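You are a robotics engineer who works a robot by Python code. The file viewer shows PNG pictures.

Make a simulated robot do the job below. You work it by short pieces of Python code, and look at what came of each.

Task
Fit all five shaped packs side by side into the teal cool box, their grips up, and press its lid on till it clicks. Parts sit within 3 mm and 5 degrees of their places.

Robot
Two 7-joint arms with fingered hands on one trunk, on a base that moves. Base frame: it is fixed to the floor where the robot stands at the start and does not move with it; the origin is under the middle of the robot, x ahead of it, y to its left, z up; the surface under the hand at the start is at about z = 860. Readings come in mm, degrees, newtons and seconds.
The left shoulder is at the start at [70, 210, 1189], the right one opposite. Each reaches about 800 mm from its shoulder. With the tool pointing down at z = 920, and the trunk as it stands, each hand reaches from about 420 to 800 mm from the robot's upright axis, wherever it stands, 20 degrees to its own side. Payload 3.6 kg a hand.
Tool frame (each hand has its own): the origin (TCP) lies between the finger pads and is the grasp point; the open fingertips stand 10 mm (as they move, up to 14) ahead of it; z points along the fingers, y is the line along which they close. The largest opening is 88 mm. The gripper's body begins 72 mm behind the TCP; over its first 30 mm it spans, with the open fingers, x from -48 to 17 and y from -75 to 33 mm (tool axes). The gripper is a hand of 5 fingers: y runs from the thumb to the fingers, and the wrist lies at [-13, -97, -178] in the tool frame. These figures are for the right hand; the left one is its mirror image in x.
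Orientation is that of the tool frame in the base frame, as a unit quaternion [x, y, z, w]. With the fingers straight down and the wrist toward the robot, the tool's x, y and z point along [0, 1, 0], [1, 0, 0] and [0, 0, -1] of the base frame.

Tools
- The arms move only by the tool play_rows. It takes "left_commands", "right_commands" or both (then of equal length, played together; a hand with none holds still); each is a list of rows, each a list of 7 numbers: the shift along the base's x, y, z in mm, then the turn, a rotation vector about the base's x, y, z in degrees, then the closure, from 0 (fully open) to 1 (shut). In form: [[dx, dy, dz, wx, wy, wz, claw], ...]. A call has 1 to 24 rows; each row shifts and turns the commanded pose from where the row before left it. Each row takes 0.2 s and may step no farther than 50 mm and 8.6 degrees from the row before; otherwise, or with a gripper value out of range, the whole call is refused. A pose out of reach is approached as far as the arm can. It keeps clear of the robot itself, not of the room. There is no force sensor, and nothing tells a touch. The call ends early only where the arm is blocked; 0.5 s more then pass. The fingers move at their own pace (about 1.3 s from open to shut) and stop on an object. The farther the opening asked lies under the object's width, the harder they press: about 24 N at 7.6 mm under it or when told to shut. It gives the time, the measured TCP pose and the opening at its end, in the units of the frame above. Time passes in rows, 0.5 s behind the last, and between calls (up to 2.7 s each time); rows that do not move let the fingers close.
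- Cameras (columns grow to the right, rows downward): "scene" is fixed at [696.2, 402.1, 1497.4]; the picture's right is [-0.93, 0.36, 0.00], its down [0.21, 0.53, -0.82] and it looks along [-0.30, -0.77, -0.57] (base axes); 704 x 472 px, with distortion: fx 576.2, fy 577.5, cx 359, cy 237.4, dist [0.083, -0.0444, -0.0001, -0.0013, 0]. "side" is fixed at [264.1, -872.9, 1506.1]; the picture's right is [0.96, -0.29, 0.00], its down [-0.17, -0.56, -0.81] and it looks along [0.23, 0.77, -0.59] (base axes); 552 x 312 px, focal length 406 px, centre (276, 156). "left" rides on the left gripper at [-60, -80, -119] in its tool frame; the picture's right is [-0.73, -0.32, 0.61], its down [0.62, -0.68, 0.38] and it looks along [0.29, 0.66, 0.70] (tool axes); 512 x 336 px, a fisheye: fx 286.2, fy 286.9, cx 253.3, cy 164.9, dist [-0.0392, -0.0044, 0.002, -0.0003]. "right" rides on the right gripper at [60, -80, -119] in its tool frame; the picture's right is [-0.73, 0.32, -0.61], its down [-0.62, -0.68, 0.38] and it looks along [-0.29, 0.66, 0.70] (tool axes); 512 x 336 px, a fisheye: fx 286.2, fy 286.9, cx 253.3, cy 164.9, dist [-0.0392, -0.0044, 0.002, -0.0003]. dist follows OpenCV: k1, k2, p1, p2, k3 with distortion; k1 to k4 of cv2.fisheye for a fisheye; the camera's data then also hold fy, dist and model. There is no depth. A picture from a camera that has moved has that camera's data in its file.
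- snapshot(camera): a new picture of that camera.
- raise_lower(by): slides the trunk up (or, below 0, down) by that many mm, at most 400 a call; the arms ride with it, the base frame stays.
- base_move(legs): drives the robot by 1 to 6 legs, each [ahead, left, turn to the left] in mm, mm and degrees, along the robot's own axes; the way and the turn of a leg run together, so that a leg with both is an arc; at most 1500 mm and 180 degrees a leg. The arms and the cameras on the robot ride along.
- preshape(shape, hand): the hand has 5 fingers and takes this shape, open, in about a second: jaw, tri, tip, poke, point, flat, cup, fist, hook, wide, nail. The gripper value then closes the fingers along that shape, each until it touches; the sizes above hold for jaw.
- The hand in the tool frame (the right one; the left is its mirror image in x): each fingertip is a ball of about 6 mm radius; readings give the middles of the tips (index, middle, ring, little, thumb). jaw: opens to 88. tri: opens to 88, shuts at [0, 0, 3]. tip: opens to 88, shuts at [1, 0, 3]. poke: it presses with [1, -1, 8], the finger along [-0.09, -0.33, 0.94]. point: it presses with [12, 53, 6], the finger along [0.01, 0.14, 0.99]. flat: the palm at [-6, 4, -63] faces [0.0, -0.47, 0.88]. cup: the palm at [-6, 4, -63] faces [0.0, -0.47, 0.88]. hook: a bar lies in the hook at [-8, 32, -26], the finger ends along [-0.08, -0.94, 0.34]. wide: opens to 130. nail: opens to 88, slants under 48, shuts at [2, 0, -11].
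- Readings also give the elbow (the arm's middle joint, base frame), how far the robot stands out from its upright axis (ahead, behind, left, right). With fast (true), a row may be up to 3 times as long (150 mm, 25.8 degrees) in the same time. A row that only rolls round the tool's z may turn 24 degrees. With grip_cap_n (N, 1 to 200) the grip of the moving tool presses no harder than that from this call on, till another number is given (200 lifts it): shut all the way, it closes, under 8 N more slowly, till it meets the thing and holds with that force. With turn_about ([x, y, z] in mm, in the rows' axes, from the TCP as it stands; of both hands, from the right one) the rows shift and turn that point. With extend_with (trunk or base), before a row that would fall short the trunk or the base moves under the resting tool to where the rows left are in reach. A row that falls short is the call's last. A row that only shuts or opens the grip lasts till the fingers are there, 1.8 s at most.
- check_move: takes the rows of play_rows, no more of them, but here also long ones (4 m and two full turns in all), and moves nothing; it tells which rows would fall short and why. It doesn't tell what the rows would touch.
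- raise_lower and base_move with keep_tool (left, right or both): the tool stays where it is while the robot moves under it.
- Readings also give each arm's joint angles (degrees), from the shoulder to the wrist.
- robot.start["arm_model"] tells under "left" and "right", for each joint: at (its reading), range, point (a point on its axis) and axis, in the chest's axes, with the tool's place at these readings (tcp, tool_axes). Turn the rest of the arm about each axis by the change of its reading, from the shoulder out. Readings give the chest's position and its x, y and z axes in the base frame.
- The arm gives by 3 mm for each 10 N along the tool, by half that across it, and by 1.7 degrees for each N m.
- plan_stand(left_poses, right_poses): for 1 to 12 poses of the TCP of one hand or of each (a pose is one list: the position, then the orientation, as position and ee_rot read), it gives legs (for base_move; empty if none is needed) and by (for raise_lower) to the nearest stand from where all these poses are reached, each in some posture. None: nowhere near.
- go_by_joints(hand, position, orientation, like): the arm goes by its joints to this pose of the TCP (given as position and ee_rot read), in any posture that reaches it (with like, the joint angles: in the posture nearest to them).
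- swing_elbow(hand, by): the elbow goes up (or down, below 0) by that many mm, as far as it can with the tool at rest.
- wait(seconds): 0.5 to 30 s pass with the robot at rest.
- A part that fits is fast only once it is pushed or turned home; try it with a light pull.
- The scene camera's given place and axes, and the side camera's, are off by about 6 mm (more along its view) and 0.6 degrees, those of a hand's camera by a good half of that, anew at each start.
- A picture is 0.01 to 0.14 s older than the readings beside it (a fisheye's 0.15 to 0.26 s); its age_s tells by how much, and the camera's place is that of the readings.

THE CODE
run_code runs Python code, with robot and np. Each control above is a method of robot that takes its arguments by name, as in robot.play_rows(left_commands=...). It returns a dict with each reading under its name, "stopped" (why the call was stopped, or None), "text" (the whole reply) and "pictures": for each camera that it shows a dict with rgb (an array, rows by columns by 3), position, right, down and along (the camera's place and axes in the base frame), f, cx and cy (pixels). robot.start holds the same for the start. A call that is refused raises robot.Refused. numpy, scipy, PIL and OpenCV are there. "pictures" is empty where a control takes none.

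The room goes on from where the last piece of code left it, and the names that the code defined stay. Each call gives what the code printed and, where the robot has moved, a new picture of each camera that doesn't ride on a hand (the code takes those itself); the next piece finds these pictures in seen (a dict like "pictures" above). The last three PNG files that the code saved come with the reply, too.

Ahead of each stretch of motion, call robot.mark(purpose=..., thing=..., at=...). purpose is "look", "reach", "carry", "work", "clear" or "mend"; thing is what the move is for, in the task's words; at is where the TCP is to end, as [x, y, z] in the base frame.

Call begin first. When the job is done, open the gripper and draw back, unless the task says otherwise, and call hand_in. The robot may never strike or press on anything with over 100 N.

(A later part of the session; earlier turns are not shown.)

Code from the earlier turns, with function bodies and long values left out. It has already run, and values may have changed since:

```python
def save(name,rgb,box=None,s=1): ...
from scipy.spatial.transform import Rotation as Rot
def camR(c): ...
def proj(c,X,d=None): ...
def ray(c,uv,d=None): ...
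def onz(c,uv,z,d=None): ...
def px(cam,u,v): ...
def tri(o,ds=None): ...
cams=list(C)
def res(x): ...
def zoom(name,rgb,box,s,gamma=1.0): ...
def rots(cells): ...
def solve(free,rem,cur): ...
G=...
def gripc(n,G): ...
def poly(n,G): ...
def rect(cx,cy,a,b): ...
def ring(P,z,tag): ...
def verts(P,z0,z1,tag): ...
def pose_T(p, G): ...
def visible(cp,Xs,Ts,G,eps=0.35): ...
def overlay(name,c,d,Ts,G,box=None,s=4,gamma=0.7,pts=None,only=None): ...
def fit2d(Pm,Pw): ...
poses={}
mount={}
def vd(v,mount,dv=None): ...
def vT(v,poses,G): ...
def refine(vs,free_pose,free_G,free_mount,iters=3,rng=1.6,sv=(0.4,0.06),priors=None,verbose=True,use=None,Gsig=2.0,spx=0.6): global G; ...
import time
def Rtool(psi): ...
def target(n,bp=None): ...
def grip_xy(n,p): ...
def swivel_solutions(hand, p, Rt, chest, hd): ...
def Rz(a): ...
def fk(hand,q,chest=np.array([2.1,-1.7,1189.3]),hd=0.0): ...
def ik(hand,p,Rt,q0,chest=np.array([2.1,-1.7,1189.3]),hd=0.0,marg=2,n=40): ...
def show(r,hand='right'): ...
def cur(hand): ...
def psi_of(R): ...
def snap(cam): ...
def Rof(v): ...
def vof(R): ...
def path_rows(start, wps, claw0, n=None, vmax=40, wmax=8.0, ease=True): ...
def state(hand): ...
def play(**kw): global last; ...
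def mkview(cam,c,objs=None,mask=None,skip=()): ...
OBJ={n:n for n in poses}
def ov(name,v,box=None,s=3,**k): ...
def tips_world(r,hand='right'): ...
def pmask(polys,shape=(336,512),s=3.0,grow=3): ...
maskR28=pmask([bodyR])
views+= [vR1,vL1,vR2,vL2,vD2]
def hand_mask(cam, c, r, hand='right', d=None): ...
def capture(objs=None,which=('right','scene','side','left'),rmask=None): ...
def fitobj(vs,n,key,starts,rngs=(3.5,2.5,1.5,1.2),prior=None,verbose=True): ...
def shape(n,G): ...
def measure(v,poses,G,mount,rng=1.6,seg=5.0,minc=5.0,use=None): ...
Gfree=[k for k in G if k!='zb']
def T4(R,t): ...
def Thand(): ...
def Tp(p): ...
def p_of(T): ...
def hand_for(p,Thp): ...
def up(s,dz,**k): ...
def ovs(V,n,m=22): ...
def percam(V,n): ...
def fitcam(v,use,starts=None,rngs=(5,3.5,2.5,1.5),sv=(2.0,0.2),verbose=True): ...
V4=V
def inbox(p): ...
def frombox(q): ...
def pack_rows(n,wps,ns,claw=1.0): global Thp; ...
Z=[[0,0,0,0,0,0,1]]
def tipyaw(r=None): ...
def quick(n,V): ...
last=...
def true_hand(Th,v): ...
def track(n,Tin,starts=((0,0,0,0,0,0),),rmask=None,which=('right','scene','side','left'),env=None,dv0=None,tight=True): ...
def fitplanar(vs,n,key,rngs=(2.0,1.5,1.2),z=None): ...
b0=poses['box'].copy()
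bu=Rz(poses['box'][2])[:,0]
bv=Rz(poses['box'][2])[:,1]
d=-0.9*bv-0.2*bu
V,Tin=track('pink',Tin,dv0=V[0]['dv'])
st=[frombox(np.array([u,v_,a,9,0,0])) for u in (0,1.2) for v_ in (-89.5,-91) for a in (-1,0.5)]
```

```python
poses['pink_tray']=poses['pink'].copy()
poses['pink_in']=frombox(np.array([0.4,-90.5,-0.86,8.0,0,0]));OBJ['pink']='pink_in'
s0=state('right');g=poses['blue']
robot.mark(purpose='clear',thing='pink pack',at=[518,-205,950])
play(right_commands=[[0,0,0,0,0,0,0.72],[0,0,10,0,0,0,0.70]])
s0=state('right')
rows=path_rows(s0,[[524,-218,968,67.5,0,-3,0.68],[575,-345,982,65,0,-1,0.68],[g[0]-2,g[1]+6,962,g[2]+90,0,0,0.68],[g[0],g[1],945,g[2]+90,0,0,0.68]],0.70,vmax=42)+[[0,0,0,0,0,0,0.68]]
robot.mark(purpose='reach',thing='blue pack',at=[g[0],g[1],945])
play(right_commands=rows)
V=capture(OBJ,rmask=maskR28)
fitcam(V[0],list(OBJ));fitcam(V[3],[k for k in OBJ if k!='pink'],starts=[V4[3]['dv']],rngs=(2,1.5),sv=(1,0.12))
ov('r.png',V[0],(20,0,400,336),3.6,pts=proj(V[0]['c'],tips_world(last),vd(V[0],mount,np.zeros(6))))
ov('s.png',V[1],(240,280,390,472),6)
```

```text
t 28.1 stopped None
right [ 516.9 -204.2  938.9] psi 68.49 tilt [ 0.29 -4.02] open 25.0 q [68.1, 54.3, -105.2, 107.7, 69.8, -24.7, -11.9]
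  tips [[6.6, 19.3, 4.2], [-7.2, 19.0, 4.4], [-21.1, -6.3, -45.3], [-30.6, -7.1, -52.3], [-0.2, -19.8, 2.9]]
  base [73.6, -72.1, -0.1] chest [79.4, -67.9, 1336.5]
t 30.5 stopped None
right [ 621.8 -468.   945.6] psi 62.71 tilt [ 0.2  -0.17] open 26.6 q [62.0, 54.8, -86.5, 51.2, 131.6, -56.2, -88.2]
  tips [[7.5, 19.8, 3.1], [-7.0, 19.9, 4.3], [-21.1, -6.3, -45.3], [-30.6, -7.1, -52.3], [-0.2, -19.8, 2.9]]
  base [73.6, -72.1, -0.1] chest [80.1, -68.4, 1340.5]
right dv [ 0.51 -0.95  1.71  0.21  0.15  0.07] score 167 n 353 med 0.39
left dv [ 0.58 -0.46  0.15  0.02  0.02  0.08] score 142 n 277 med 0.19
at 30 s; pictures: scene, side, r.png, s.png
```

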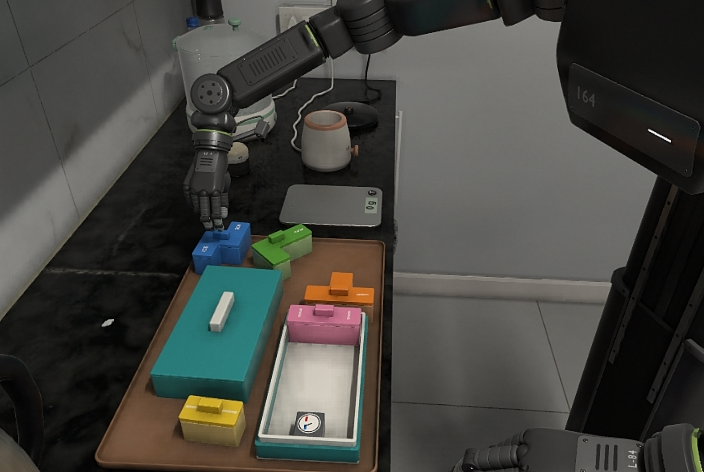

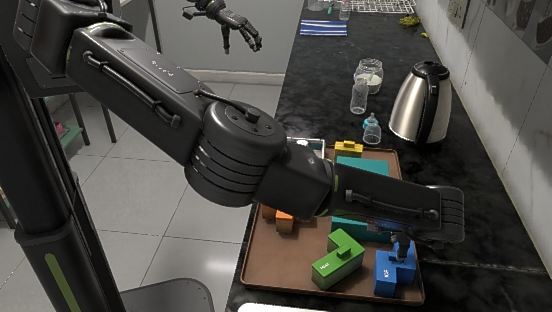

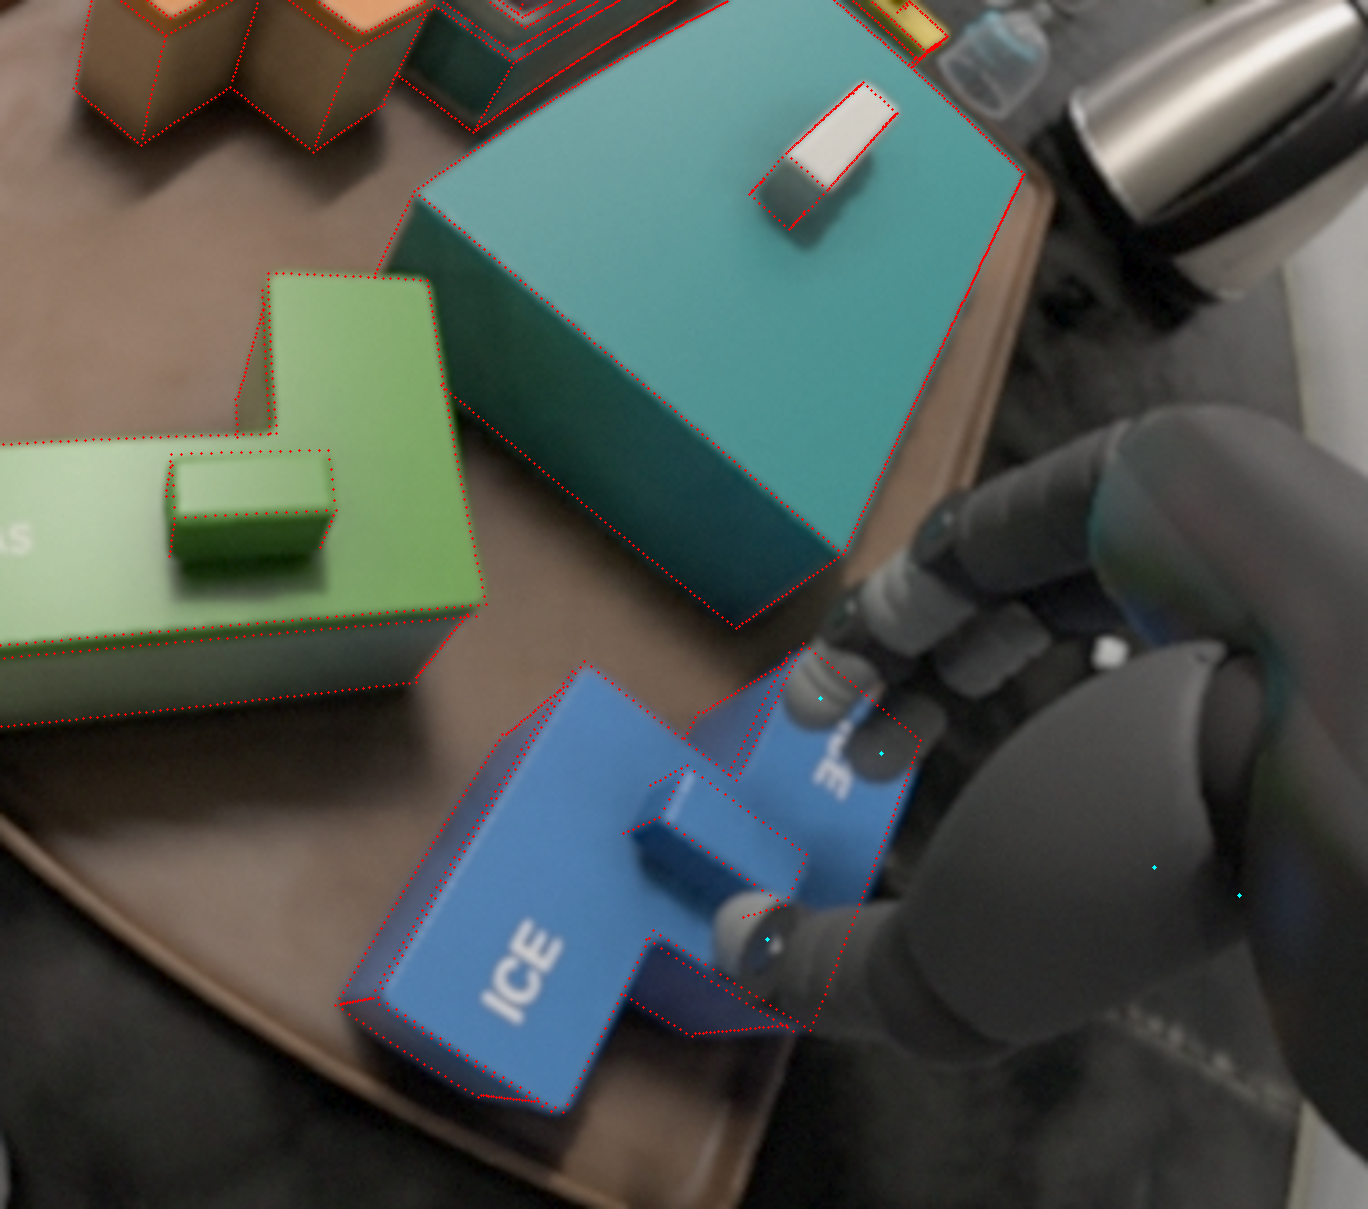

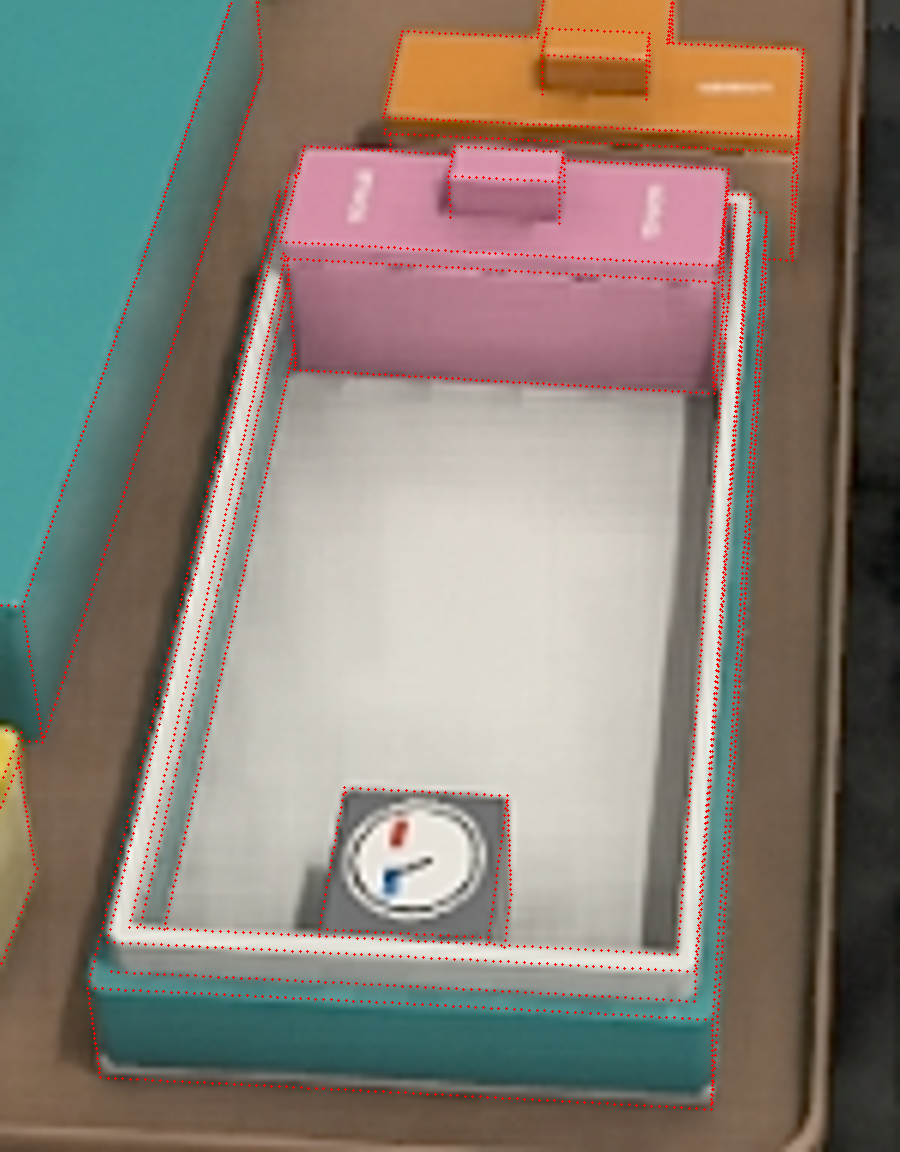

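```python
V5=V
Th=Thand();c=V5[0]['c'];print('cam in tool',Th[:3,:3].T@(c['position']-Th[:3,3]));print(camR(c)@Th[:3,:3])
poses['pink_tray']=poses['pink']
poses['pink_h4']=np.array([513.46,-203.26,-26.08,50.08,0.8,2.27])
for v in V4: v['objs']=dict(v['objs'],pink='pink_h4')
cal=[views[i] for i in (0,2,3,6,8)]+V4[:1]+V5
t0=time.time()
fp=['lid','box','orange','pink','green','blue','yellow','pink_h4','pink_in']
sd=refine(cal,fp,Gfree,cams,iters=2,rng=1.6,sv=(1.2,0.12))
print(time.time()-t0);print({k:round(float(v),2) for k,v in G.items()});print({k:poses[k] for k in fp});print(mount);print([v['dv'] for v in cal if v['cam'] in('left','right')])
print(inbox(poses['pink_in']))
Tt=true_hand(Thand(),V5[0]);print(Tt[:3,3],vof(Tt[:3,:3]))
ov('r.png',V5[0],(20,0,400,336),3.6,pts=proj(c,tips_world(last),vd(V5[0],mount,np.zeros(6))))
```

```text
cam in tool [  60.41  -79.32 -119.51]
[[-0.73  0.32 -0.61]
 [-0.62 -0.68  0.39]
 [-0.29  0.66  0.7 ]]
n/med err [('scene', 629, 0.18), ('left', 586, 0.15), ('right', 379, 0.21), ('right', 410, 0.17), ('side', 207, 0.14), ('right', 365, 0.13), ('right', 355, 0.24), ('scene', 557, 0.19), ('side', 76, 0.15), ('left', 300, 0.2)]
96.14964890480042
{'pitch': 36.04, 'gap': 0.92, 'H': 43.21, 'gl': 26.69, 'gw': 10.53, 'gh': 13.35, 'bi_u': 54.84, 'bi_v': 108.58, 'rim': 3.68, 'wall': 7.59, 'bH': 38.19, 'ledge': 28.75, 'floor': 6.27, 'th': 38.05, 'thw': 16.99, 'lu': 62.28, 'lv': 116.08, 'lH': 43.97, 'hl': 33.88, 'hw': 7.34, 'hh': 17.49, 'g_green_x': 11.61, 'g_green_y': 1.21, 'g_orange_y': 0.23, 'z0': 865.42, 'gapb': 1.17, 'gapv': 1.88, 'cap': 5.62, 'zb': 0.0}
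{'lid': array([ 654.9 , -262.46,  -26.69]), 'box': array([ 552.66, -124.42,  -24.13]), 'orange': array([ 477.69, -251.54,  -24.31]), 'pink': array([ 405.08, -367.4 ,  -86.66]), 'green': array([ 523.37, -428.75,   19.61]), 'blue': array([ 621.95, -465.19,  -27.91]), 'yellow': array([ 697.25, -100.86,  -29.76]), 'pink_h4': array([ 513.15, -202.79,  -26.01,   50.6 ,    1.07,    2.23]), 'pink_in': array([ 515.15, -204.54,  -24.65,    9.05,   -0.1 ,    0.19])}
{'scene': array([-1.82, -1.3 ,  1.27, -0.32,  0.06, -0.53]), 'side': array([-0.07,  1.3 , -5.28,  0.15,  0.17,  0.01]), 'left': array([ 0.97, -3.11,  0.19, -0.07,  0.24, -0.09]), 'right': array([-0.37, -3.89,  4.24, -0.07, -0.04,  0.03])}
[array([ 0.28, -0.06,  0.33, -0.04,  0.02, -0.02]), array([-0.1 , -0.61, -0.1 , -0.03,  0.02, -0.01]), array([ 0.17,  0.47, -1.48, -0.06,  0.07,  0.03]), array([-0.14,  1.89, -0.14,  0.02, -0.  , -0.04]), array([ 0.06, -0.31,  1.33,  0.09,  0.05,  0.  ]), array([-0.24, -0.75, -0.13,  0.  ,  0.04,  0.02])]
[ -1.48 -88.46  -0.53   9.05  -0.17   0.14]
[ 621.76 -468.11  946.93] [62.71  0.29 -0.12]
at 30 s; pictures: r.png
```

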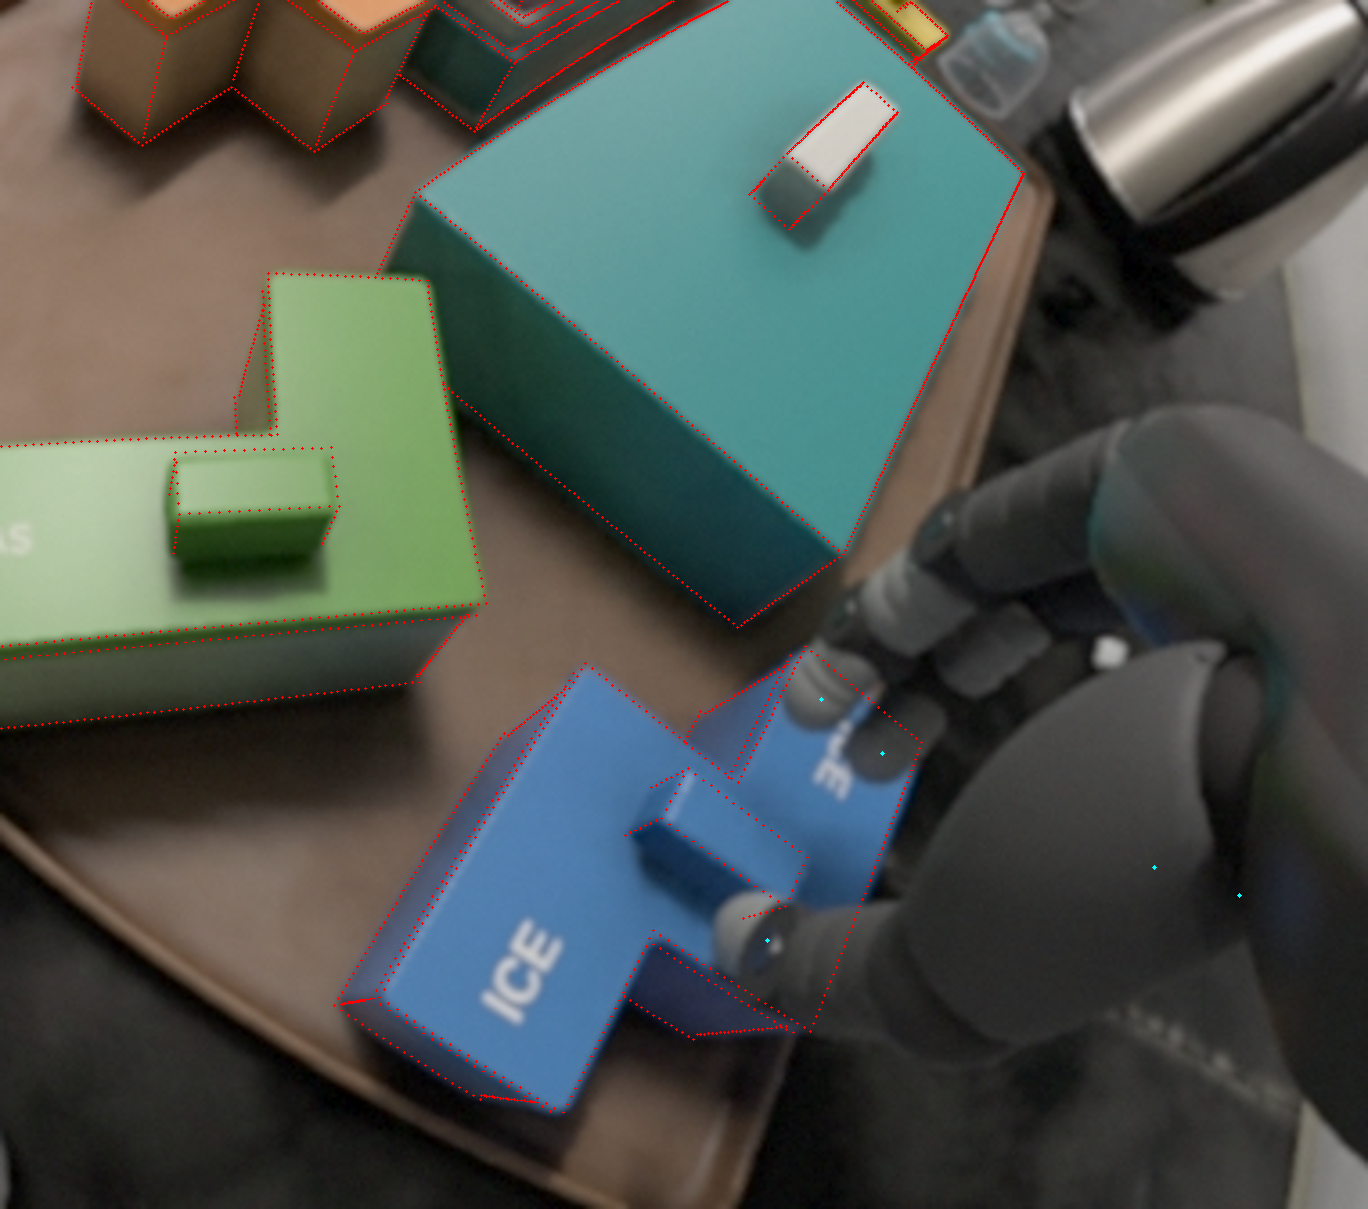

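```python
ZF=8.4
poses['pink_in']=frombox(np.array([-1.3,-89.3,-0.5,ZF,0,0]))
def grasp(n,Tt,cap=9,zt=None,claw0=0.68,claw1=0.74):
    g=grip_xy(n,poses[n]);ps=poses[n][2]+(0 if n=='lid' else 90)
    s=np.r_[Tt[:3,3],vof(Tt[:3,:3])];ps=s[3]+((ps-s[3]+90)%180-90)
    zt=G['z0']+G['H']+10.8 if zt is None else zt
    robot.mark(purpose='reach',thing=n+(' pack' if n!='lid' else ''),at=[g[0],g[1],zt])
    rows=path_rows(s,[[g[0],g[1],zt+14,ps,0,0,claw0],[g[0],g[1],zt,ps,0,0,claw1]],claw0,n=3)+[[0,0,0,0,0,0,claw1],[0,0,0,0,0,0,1]]
    play(right_commands=rows,grip_cap_n=cap);print('tipyaw',tipyaw())
def Tcam(v):
    d=vd(v,mount);R=camR(v['c'])@Rot.from_rotvec(np.radians(d[3:])).as_matrix().T
    return T4(R.T,np.array(v['c']['position'])+d[:3])
# camera pose in the tool frame, mount error included
_v=dict(V5[0],dv=np.zeros(6));Rct=camR(_v['c'])@Thand()[:3,:3]
_v['c']=dict(position=np.array([60,-80,-119.]),right=Rct[0],down=Rct[1],along=Rct[2]);TCT=Tcam(_v)
def TH(v): return Tcam(v)@np.linalg.inv(TCT)
Tt=TH(V5[0]);print(Tt[:3,3],vof(Tt[:3,:3]))
grasp('blue',Tt)
def track(n,Tin,starts=((0,0,0,0,0,0),),rmask=None,which=('right','scene','side','left'),env=None,dv0=None,psig=(1.5,1.5,4,1,1.5,1.5),p0=None):
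    key=n+'_h';poses[key]=p_of(Thand()@Tin) if p0 is None else np.array(p0,float);O=dict(OBJ);O[n]=key
    V=capture(O,which,rmask)
    env=[k for k in OBJ if k!=n] if env is None else env
    for v in V:
        if v['cam']=='right': fitcam(v,env,starts=None if dv0 is None else [dv0,np.zeros(6)],rngs=(4,2.5,1.5,1.2))
        if v['cam']=='left': fitcam(v,env,starts=[V5[3]['dv']],rngs=(2,1.5),sv=(1,0.12),verbose=False)
    Th=TH(V[0]);p0=p_of(Th@Tin) if p0 is None else np.array(p0,float);print('predicted   ',inbox(p0))
    fitobj(V,n,key,[p0+np.array(s) for s in starts],verbose=False,rngs=(4.5,3,2,1.5,1.2),prior=(p0,np.array(psig)))
    print('in box frame',inbox(poses[key]),' true hand',Th[:3,3])
    return V,np.linalg.inv(Th)@Tp(poses[key])
V,Tin=track('blue',np.eye(4),dv0=V5[0]['dv'],p0=np.r_[poses['blue'],0,0,0],starts=[(0,0,a,0,0,0) for a in(-5,0,5)],psig=(3,3,8,1,2,2));print(poses['blue']);ovs(V[:3],'blue')
```

```text
[ 621.71 -467.33  947.43] [62.71  0.29 -0.12]
t 32.5 stopped None
right [ 623.1 -465.   920.1] psi 61.76 tilt [-0.53  0.25] open 15.6 q [59.1, 51.0, -85.2, 45.6, 131.9, -55.3, -90.4]
  tips [[7.0, 16.5, 2.9], [-8.2, 10.9, 3.3], [-21.1, -6.3, -45.3], [-30.6, -7.1, -52.3], [-0.5, -12.8, 3.6]]
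  base [73.6, -72.1, -0.1] chest [78.2, -67.1, 1340.1]
tipyaw -20.224859431168078
right dv [ 0.31  0.67  2.37 -0.13  0.11 -0.02] score 139 n 200 med 0.24
predicted    [ 202.52 -282.68   -3.79    0.      0.      0.  ]
blue_h [ 621.52 -465.92  -27.99    0.1    -0.42    0.63] sd [0.21 0.27 0.18 0.35 0.36 0.27] [('right', 98, 0.1), ('scene', 30, 0.26), ('side', 20, 0.32)]
in box frame [ 202.43 -283.52   -3.87    0.1    -0.64    0.41]  true hand [ 622.57 -466.07  919.84]
[ 621.95 -465.19  -27.91]
at 32 s; pictures: scene, side, r.png, f.png
```

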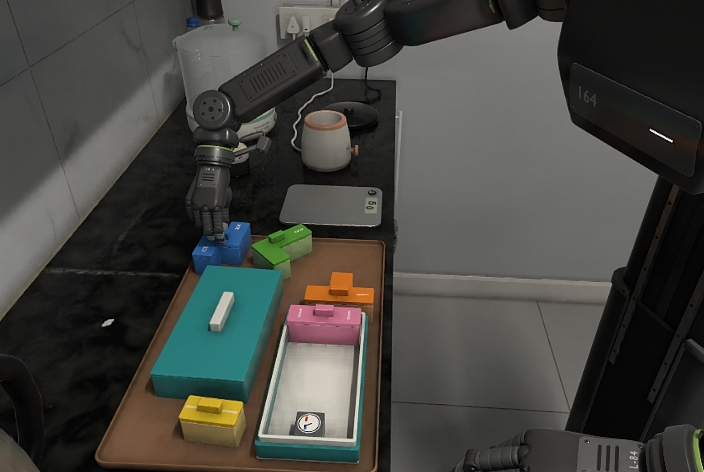

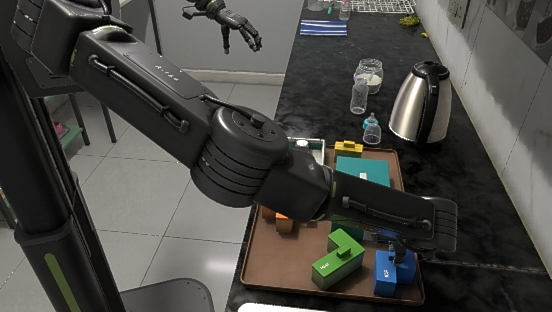

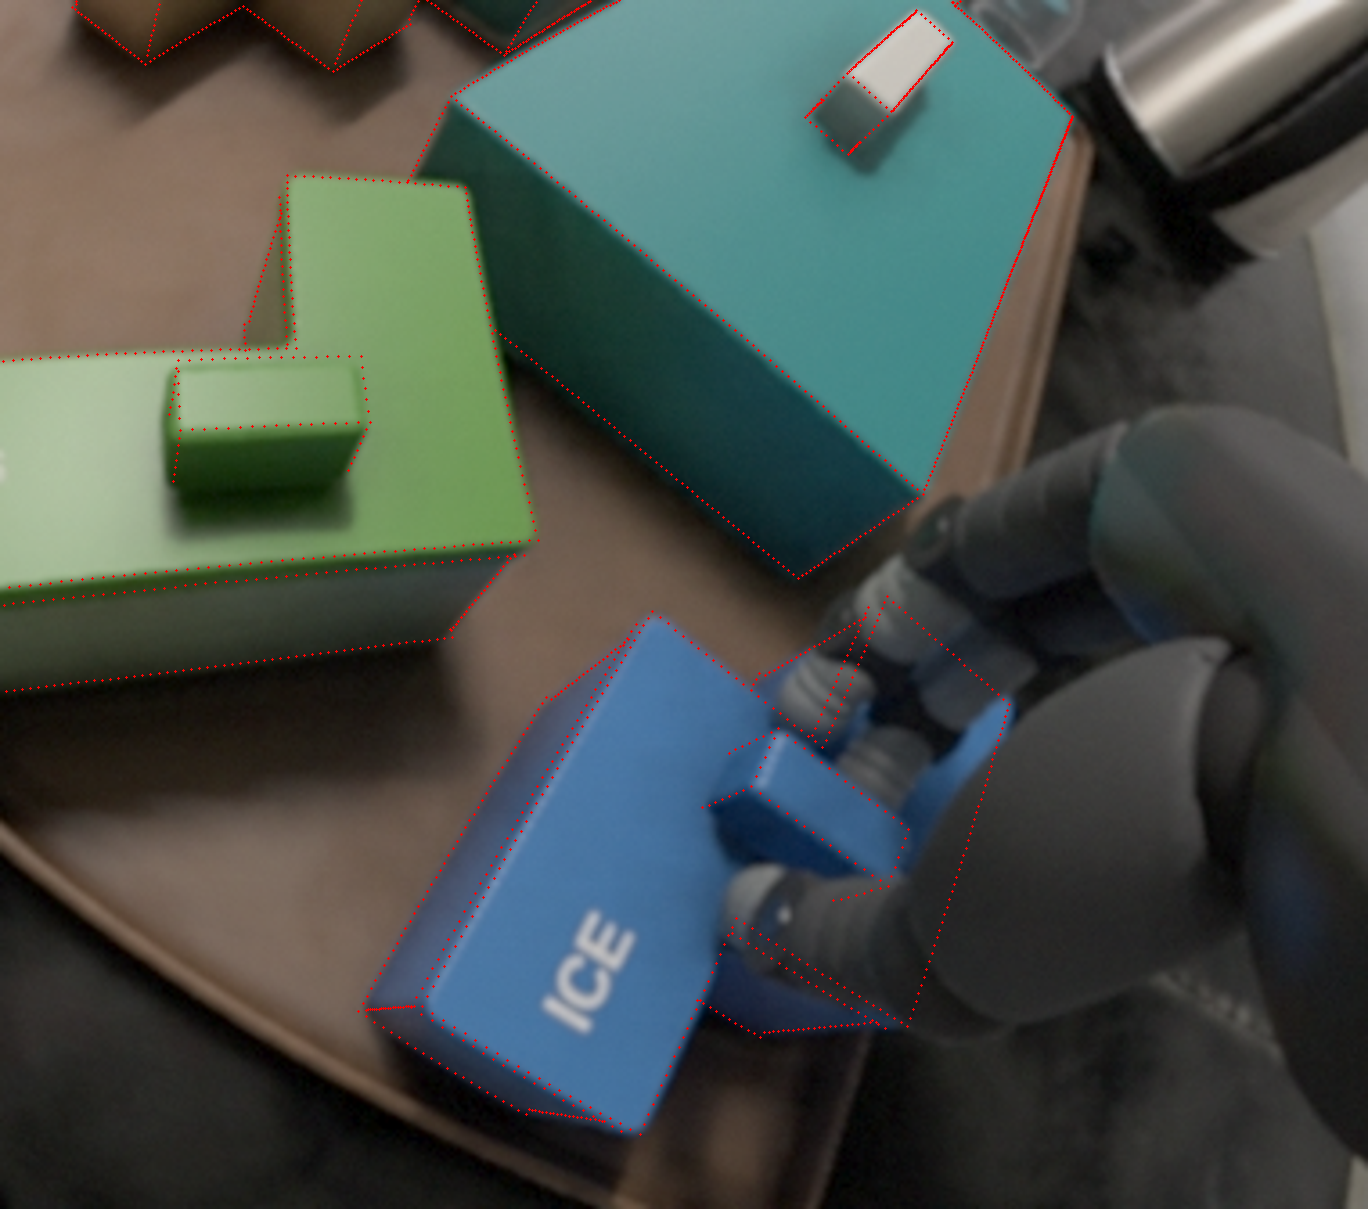

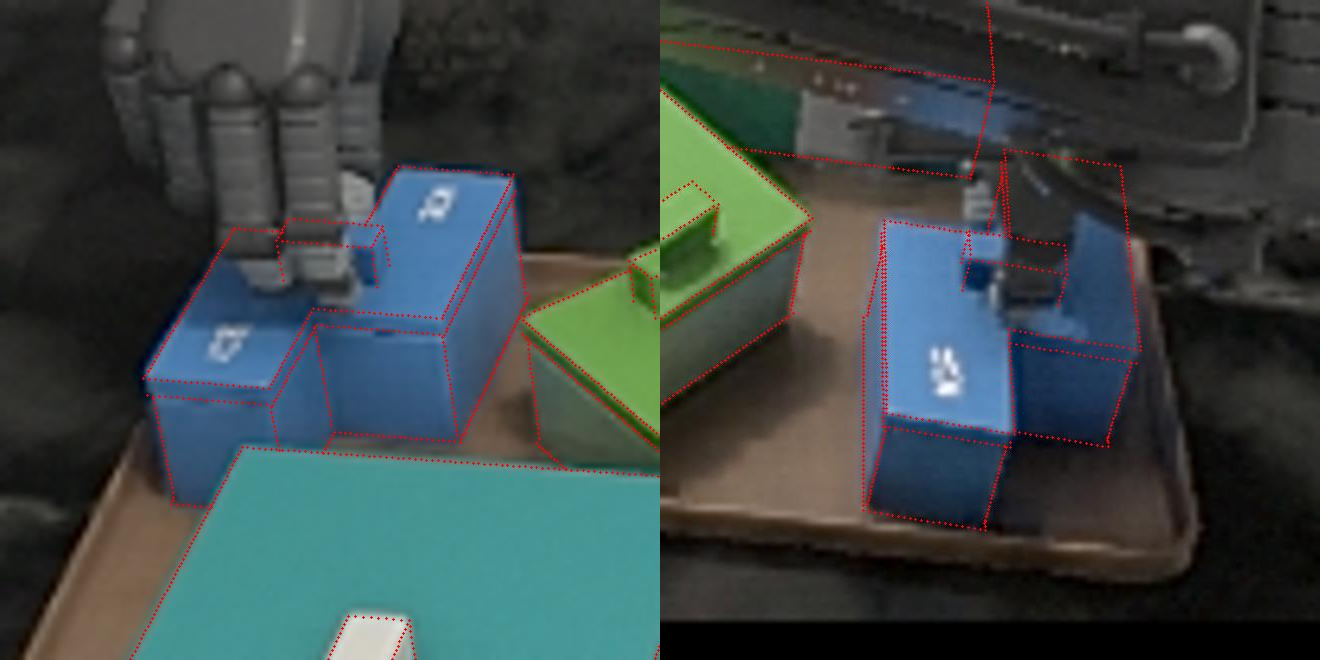

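```python
robot.mark(purpose='reach',thing='blue pack',at=[622,-465,922])
play(right_commands=[[0,0.4,2.2,0,0,0,1]]+Z*2);print('tipyaw',tipyaw())
V,Tin=track('blue',np.eye(4),dv0=V[0]['dv'],p0=poses['blue_h'],starts=[(0,0,a,0,0,0) for a in(-5,0,5)],psig=(3,3,8,1,2,2));ovs(V[:3],'blue')
```

```text
t 33.8 stopped None
right [ 622.7 -465.3  920.2] psi 61.98 tilt [-0.06  0.25] open 10.6 q [58.9, 51.3, -84.9, 46.1, 132.1, -55.4, -90.6]
  tips [[6.3, 13.8, 1.6], [-7.5, 12.0, 3.7], [-21.1, -5.8, -50.4], [-30.0, -5.6, -55.3], [0.3, -6.8, 2.4]]
  base [73.6, -72.1, -0.1] chest [80.1, -68.6, 1340.1]
tipyaw -7.4314079711725105
right dv [ 0.24 -0.14  0.49 -0.18  0.07  0.01] score 141 n 204 med 0.23
predicted    [ 202.43 -283.52   -3.87    0.1    -0.64    0.41]
blue_h [ 622.15 -464.31  -30.18    0.35   -0.44    0.67] sd [0.24 0.31 0.2  0.37 0.37 0.28] [('right', 95, 0.08), ('scene', 32, 0.37), ('side', 16, 0.25)]
in box frame [ 202.34 -281.8    -6.05    0.35   -0.68    0.43]  true hand [ 622.38 -466.14  919.69]
at 34 s; pictures: scene, side, r.png, f.png
```

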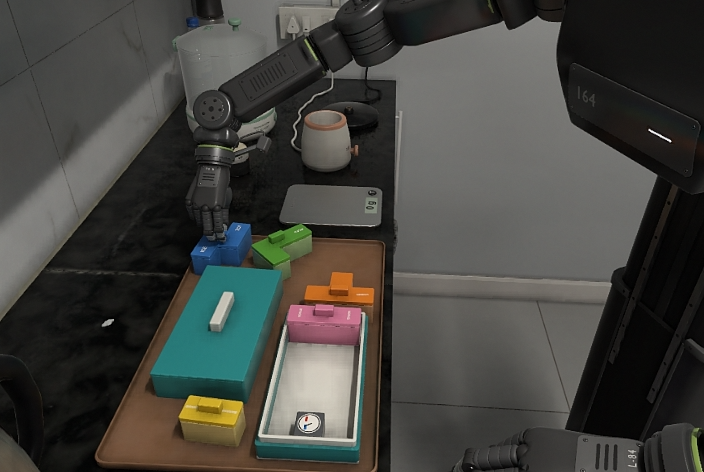

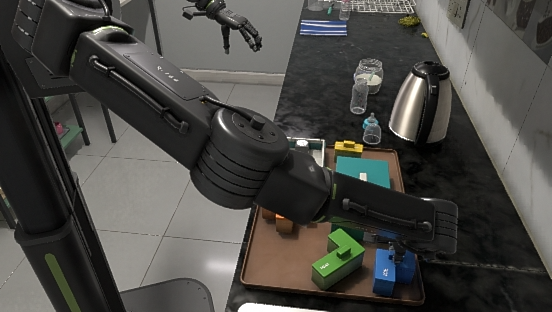

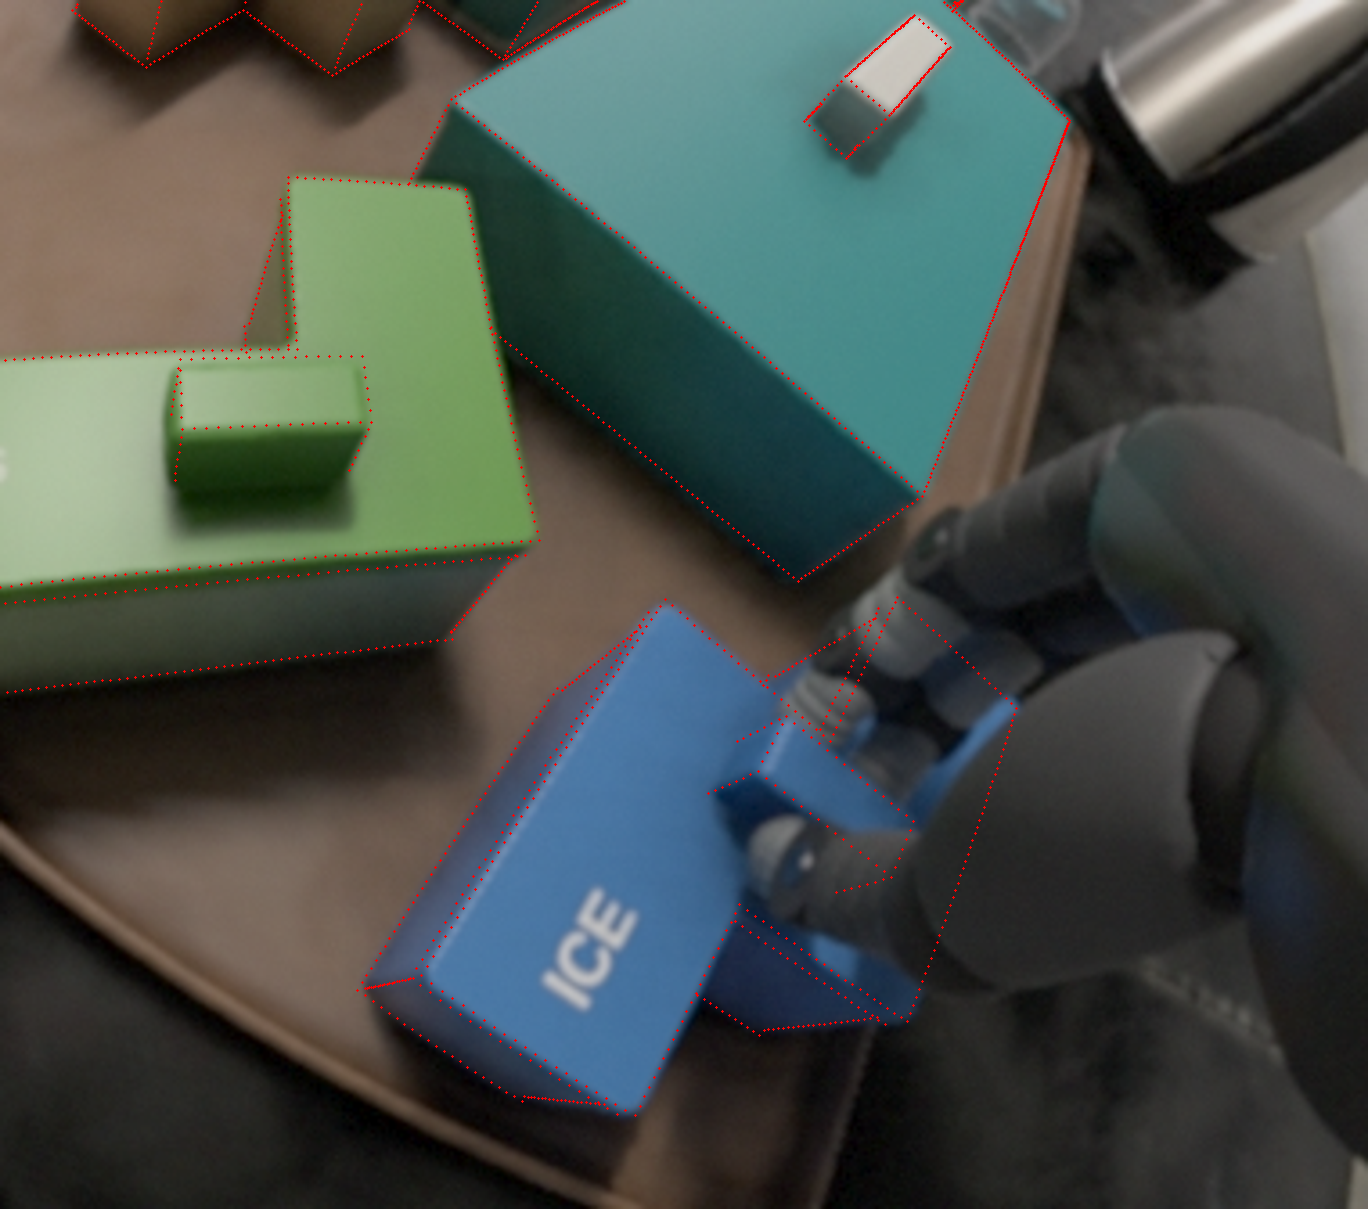

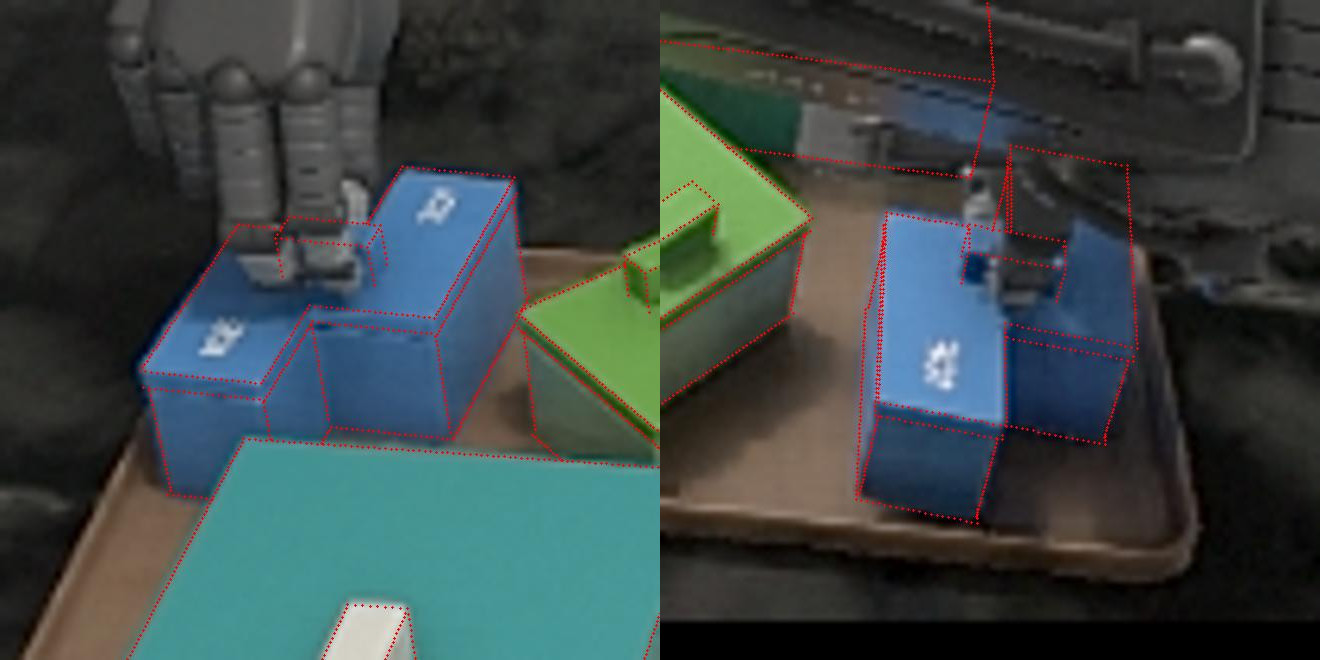

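```python
def sv_(T): return np.r_[T[:3,3],vof(T[:3,:3])]
def hand_goal(q,Tin,near):
    h=hand_for(frombox(np.array(q,float)),Tin);h[3]=near+((h[3]-near+180)%360-180);return h
s0=sv_(TH(V[0]));hv=hand_goal([17.7,49,0,48,0,0],Tin,66);print(s0,hv)
w1=up(s0,45);w2=s0+(hv-s0)*0.07;w2[2]=992;mid=(s0+hv)/2;mid[2]=1003;w4=s0+(hv-s0)*0.93;w4[2]=990;w4[3:]=hv[3:]
rows=path_rows(s0,[[*w,1] for w in (w1,w2,mid,w4,hv)],1.0,vmax=36,wmax=7.0)
robot.mark(purpose='carry',thing='blue pack',at=list(hv[:3]))
play(right_commands=rows[:3]);print('tipyaw',tipyaw())
if last['right_opening']>3: 
    play(right_commands=rows[3:]+Z*2);print('tipyaw',tipyaw())
    V,Tin=track('blue',Tin,starts=[(0,0,a,0,0,0) for a in(-8,-4,0,4,8)],psig=(3,3,8,2,4,4));percam(V,'blue');ovs(V,'blue')
```

```text
[ 622.38 -466.14  919.69   61.86   -0.27    0.14] [588.69 -89.21 967.33  67.91   0.23  -0.51]
t 35.6 stopped None
right [ 617.6 -436.1  990.7] psi 62.34 tilt [-0.22  0.05] open 10.6 q [69.0, 61.0, -90.5, 68.1, 125.7, -52.1, -74.5]
  tips [[6.3, 13.8, 1.6], [-7.5, 12.0, 3.7], [-20.8, -3.6, -54.1], [-30.9, -4.5, -58.6], [1.6, -6.0, 1.5]]
  base [73.6, -72.1, -0.1] chest [80.6, -68.6, 1339.9]
tipyaw -7.4314079711725105
t 39.3 stopped None
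right [589.5 -87.4 967.5] psi 67.85 tilt [ 0.34 -0.65] open 11.1 q [76.6, 29.9, -107.5, 89.2, 82.1, -28.6, -7.5]
  tips [[6.3, 13.8, 1.6], [-7.7, 11.5, 3.4], [-21.2, -4.3, -55.5], [-30.9, -4.5, -58.6], [0.3, -8.3, 1.5]]
  base [73.6, -72.1, -0.1] chest [80.5, -67.7, 1340.8]
tipyaw -9.329539642698098
right dv [-0.61  1.84 -0.57 -0.23 -0.15 -0.12] score 163 n 211 med 0.10
predicted    [16.85 51.54 -0.11 47.91  0.03 -0.37]
blue_h [589.39 -86.59 -27.54  47.7   -1.88  -0.45] sd [0.11 0.14 0.14 0.18 0.2  0.17] [('right', 101, 0.14), ('scene', 50, 0.37), ('side', 11, 0.37), ('left', 44, 0.18)]
in box frame [18.05 49.54 -3.41 47.7  -1.53 -1.17]  true hand [588.62 -86.43 967.24]
right 0.23 blue_h [589.22 -86.72 -27.54  48.15  -2.03  -0.53] sd [0.13 0.16 0.16 0.36 0.21 0.21] [('right', 97, 0.11)]
scene 0.04 blue_h [590.02 -86.19 -27.35  48.    -1.66  -0.62] sd [0.39 1.02 0.39 1.23 0.65 0.56] [('scene', 48, 0.15)]
side 0.02 blue_h [589.56 -87.14 -27.15  47.34  -1.03  -0.37] sd [1.54 1.69 2.05 1.25 2.15 1.66] [('side', 11, 0.07)]
left 0.19 blue_h [589.16 -85.88 -28.11  48.3   -2.21  -0.76] sd [0.75 1.05 0.83 0.78 0.87 0.6 ] [('left', 45, 0.12)]
at 39 s; pictures: scene, side, r.png, f.png
```

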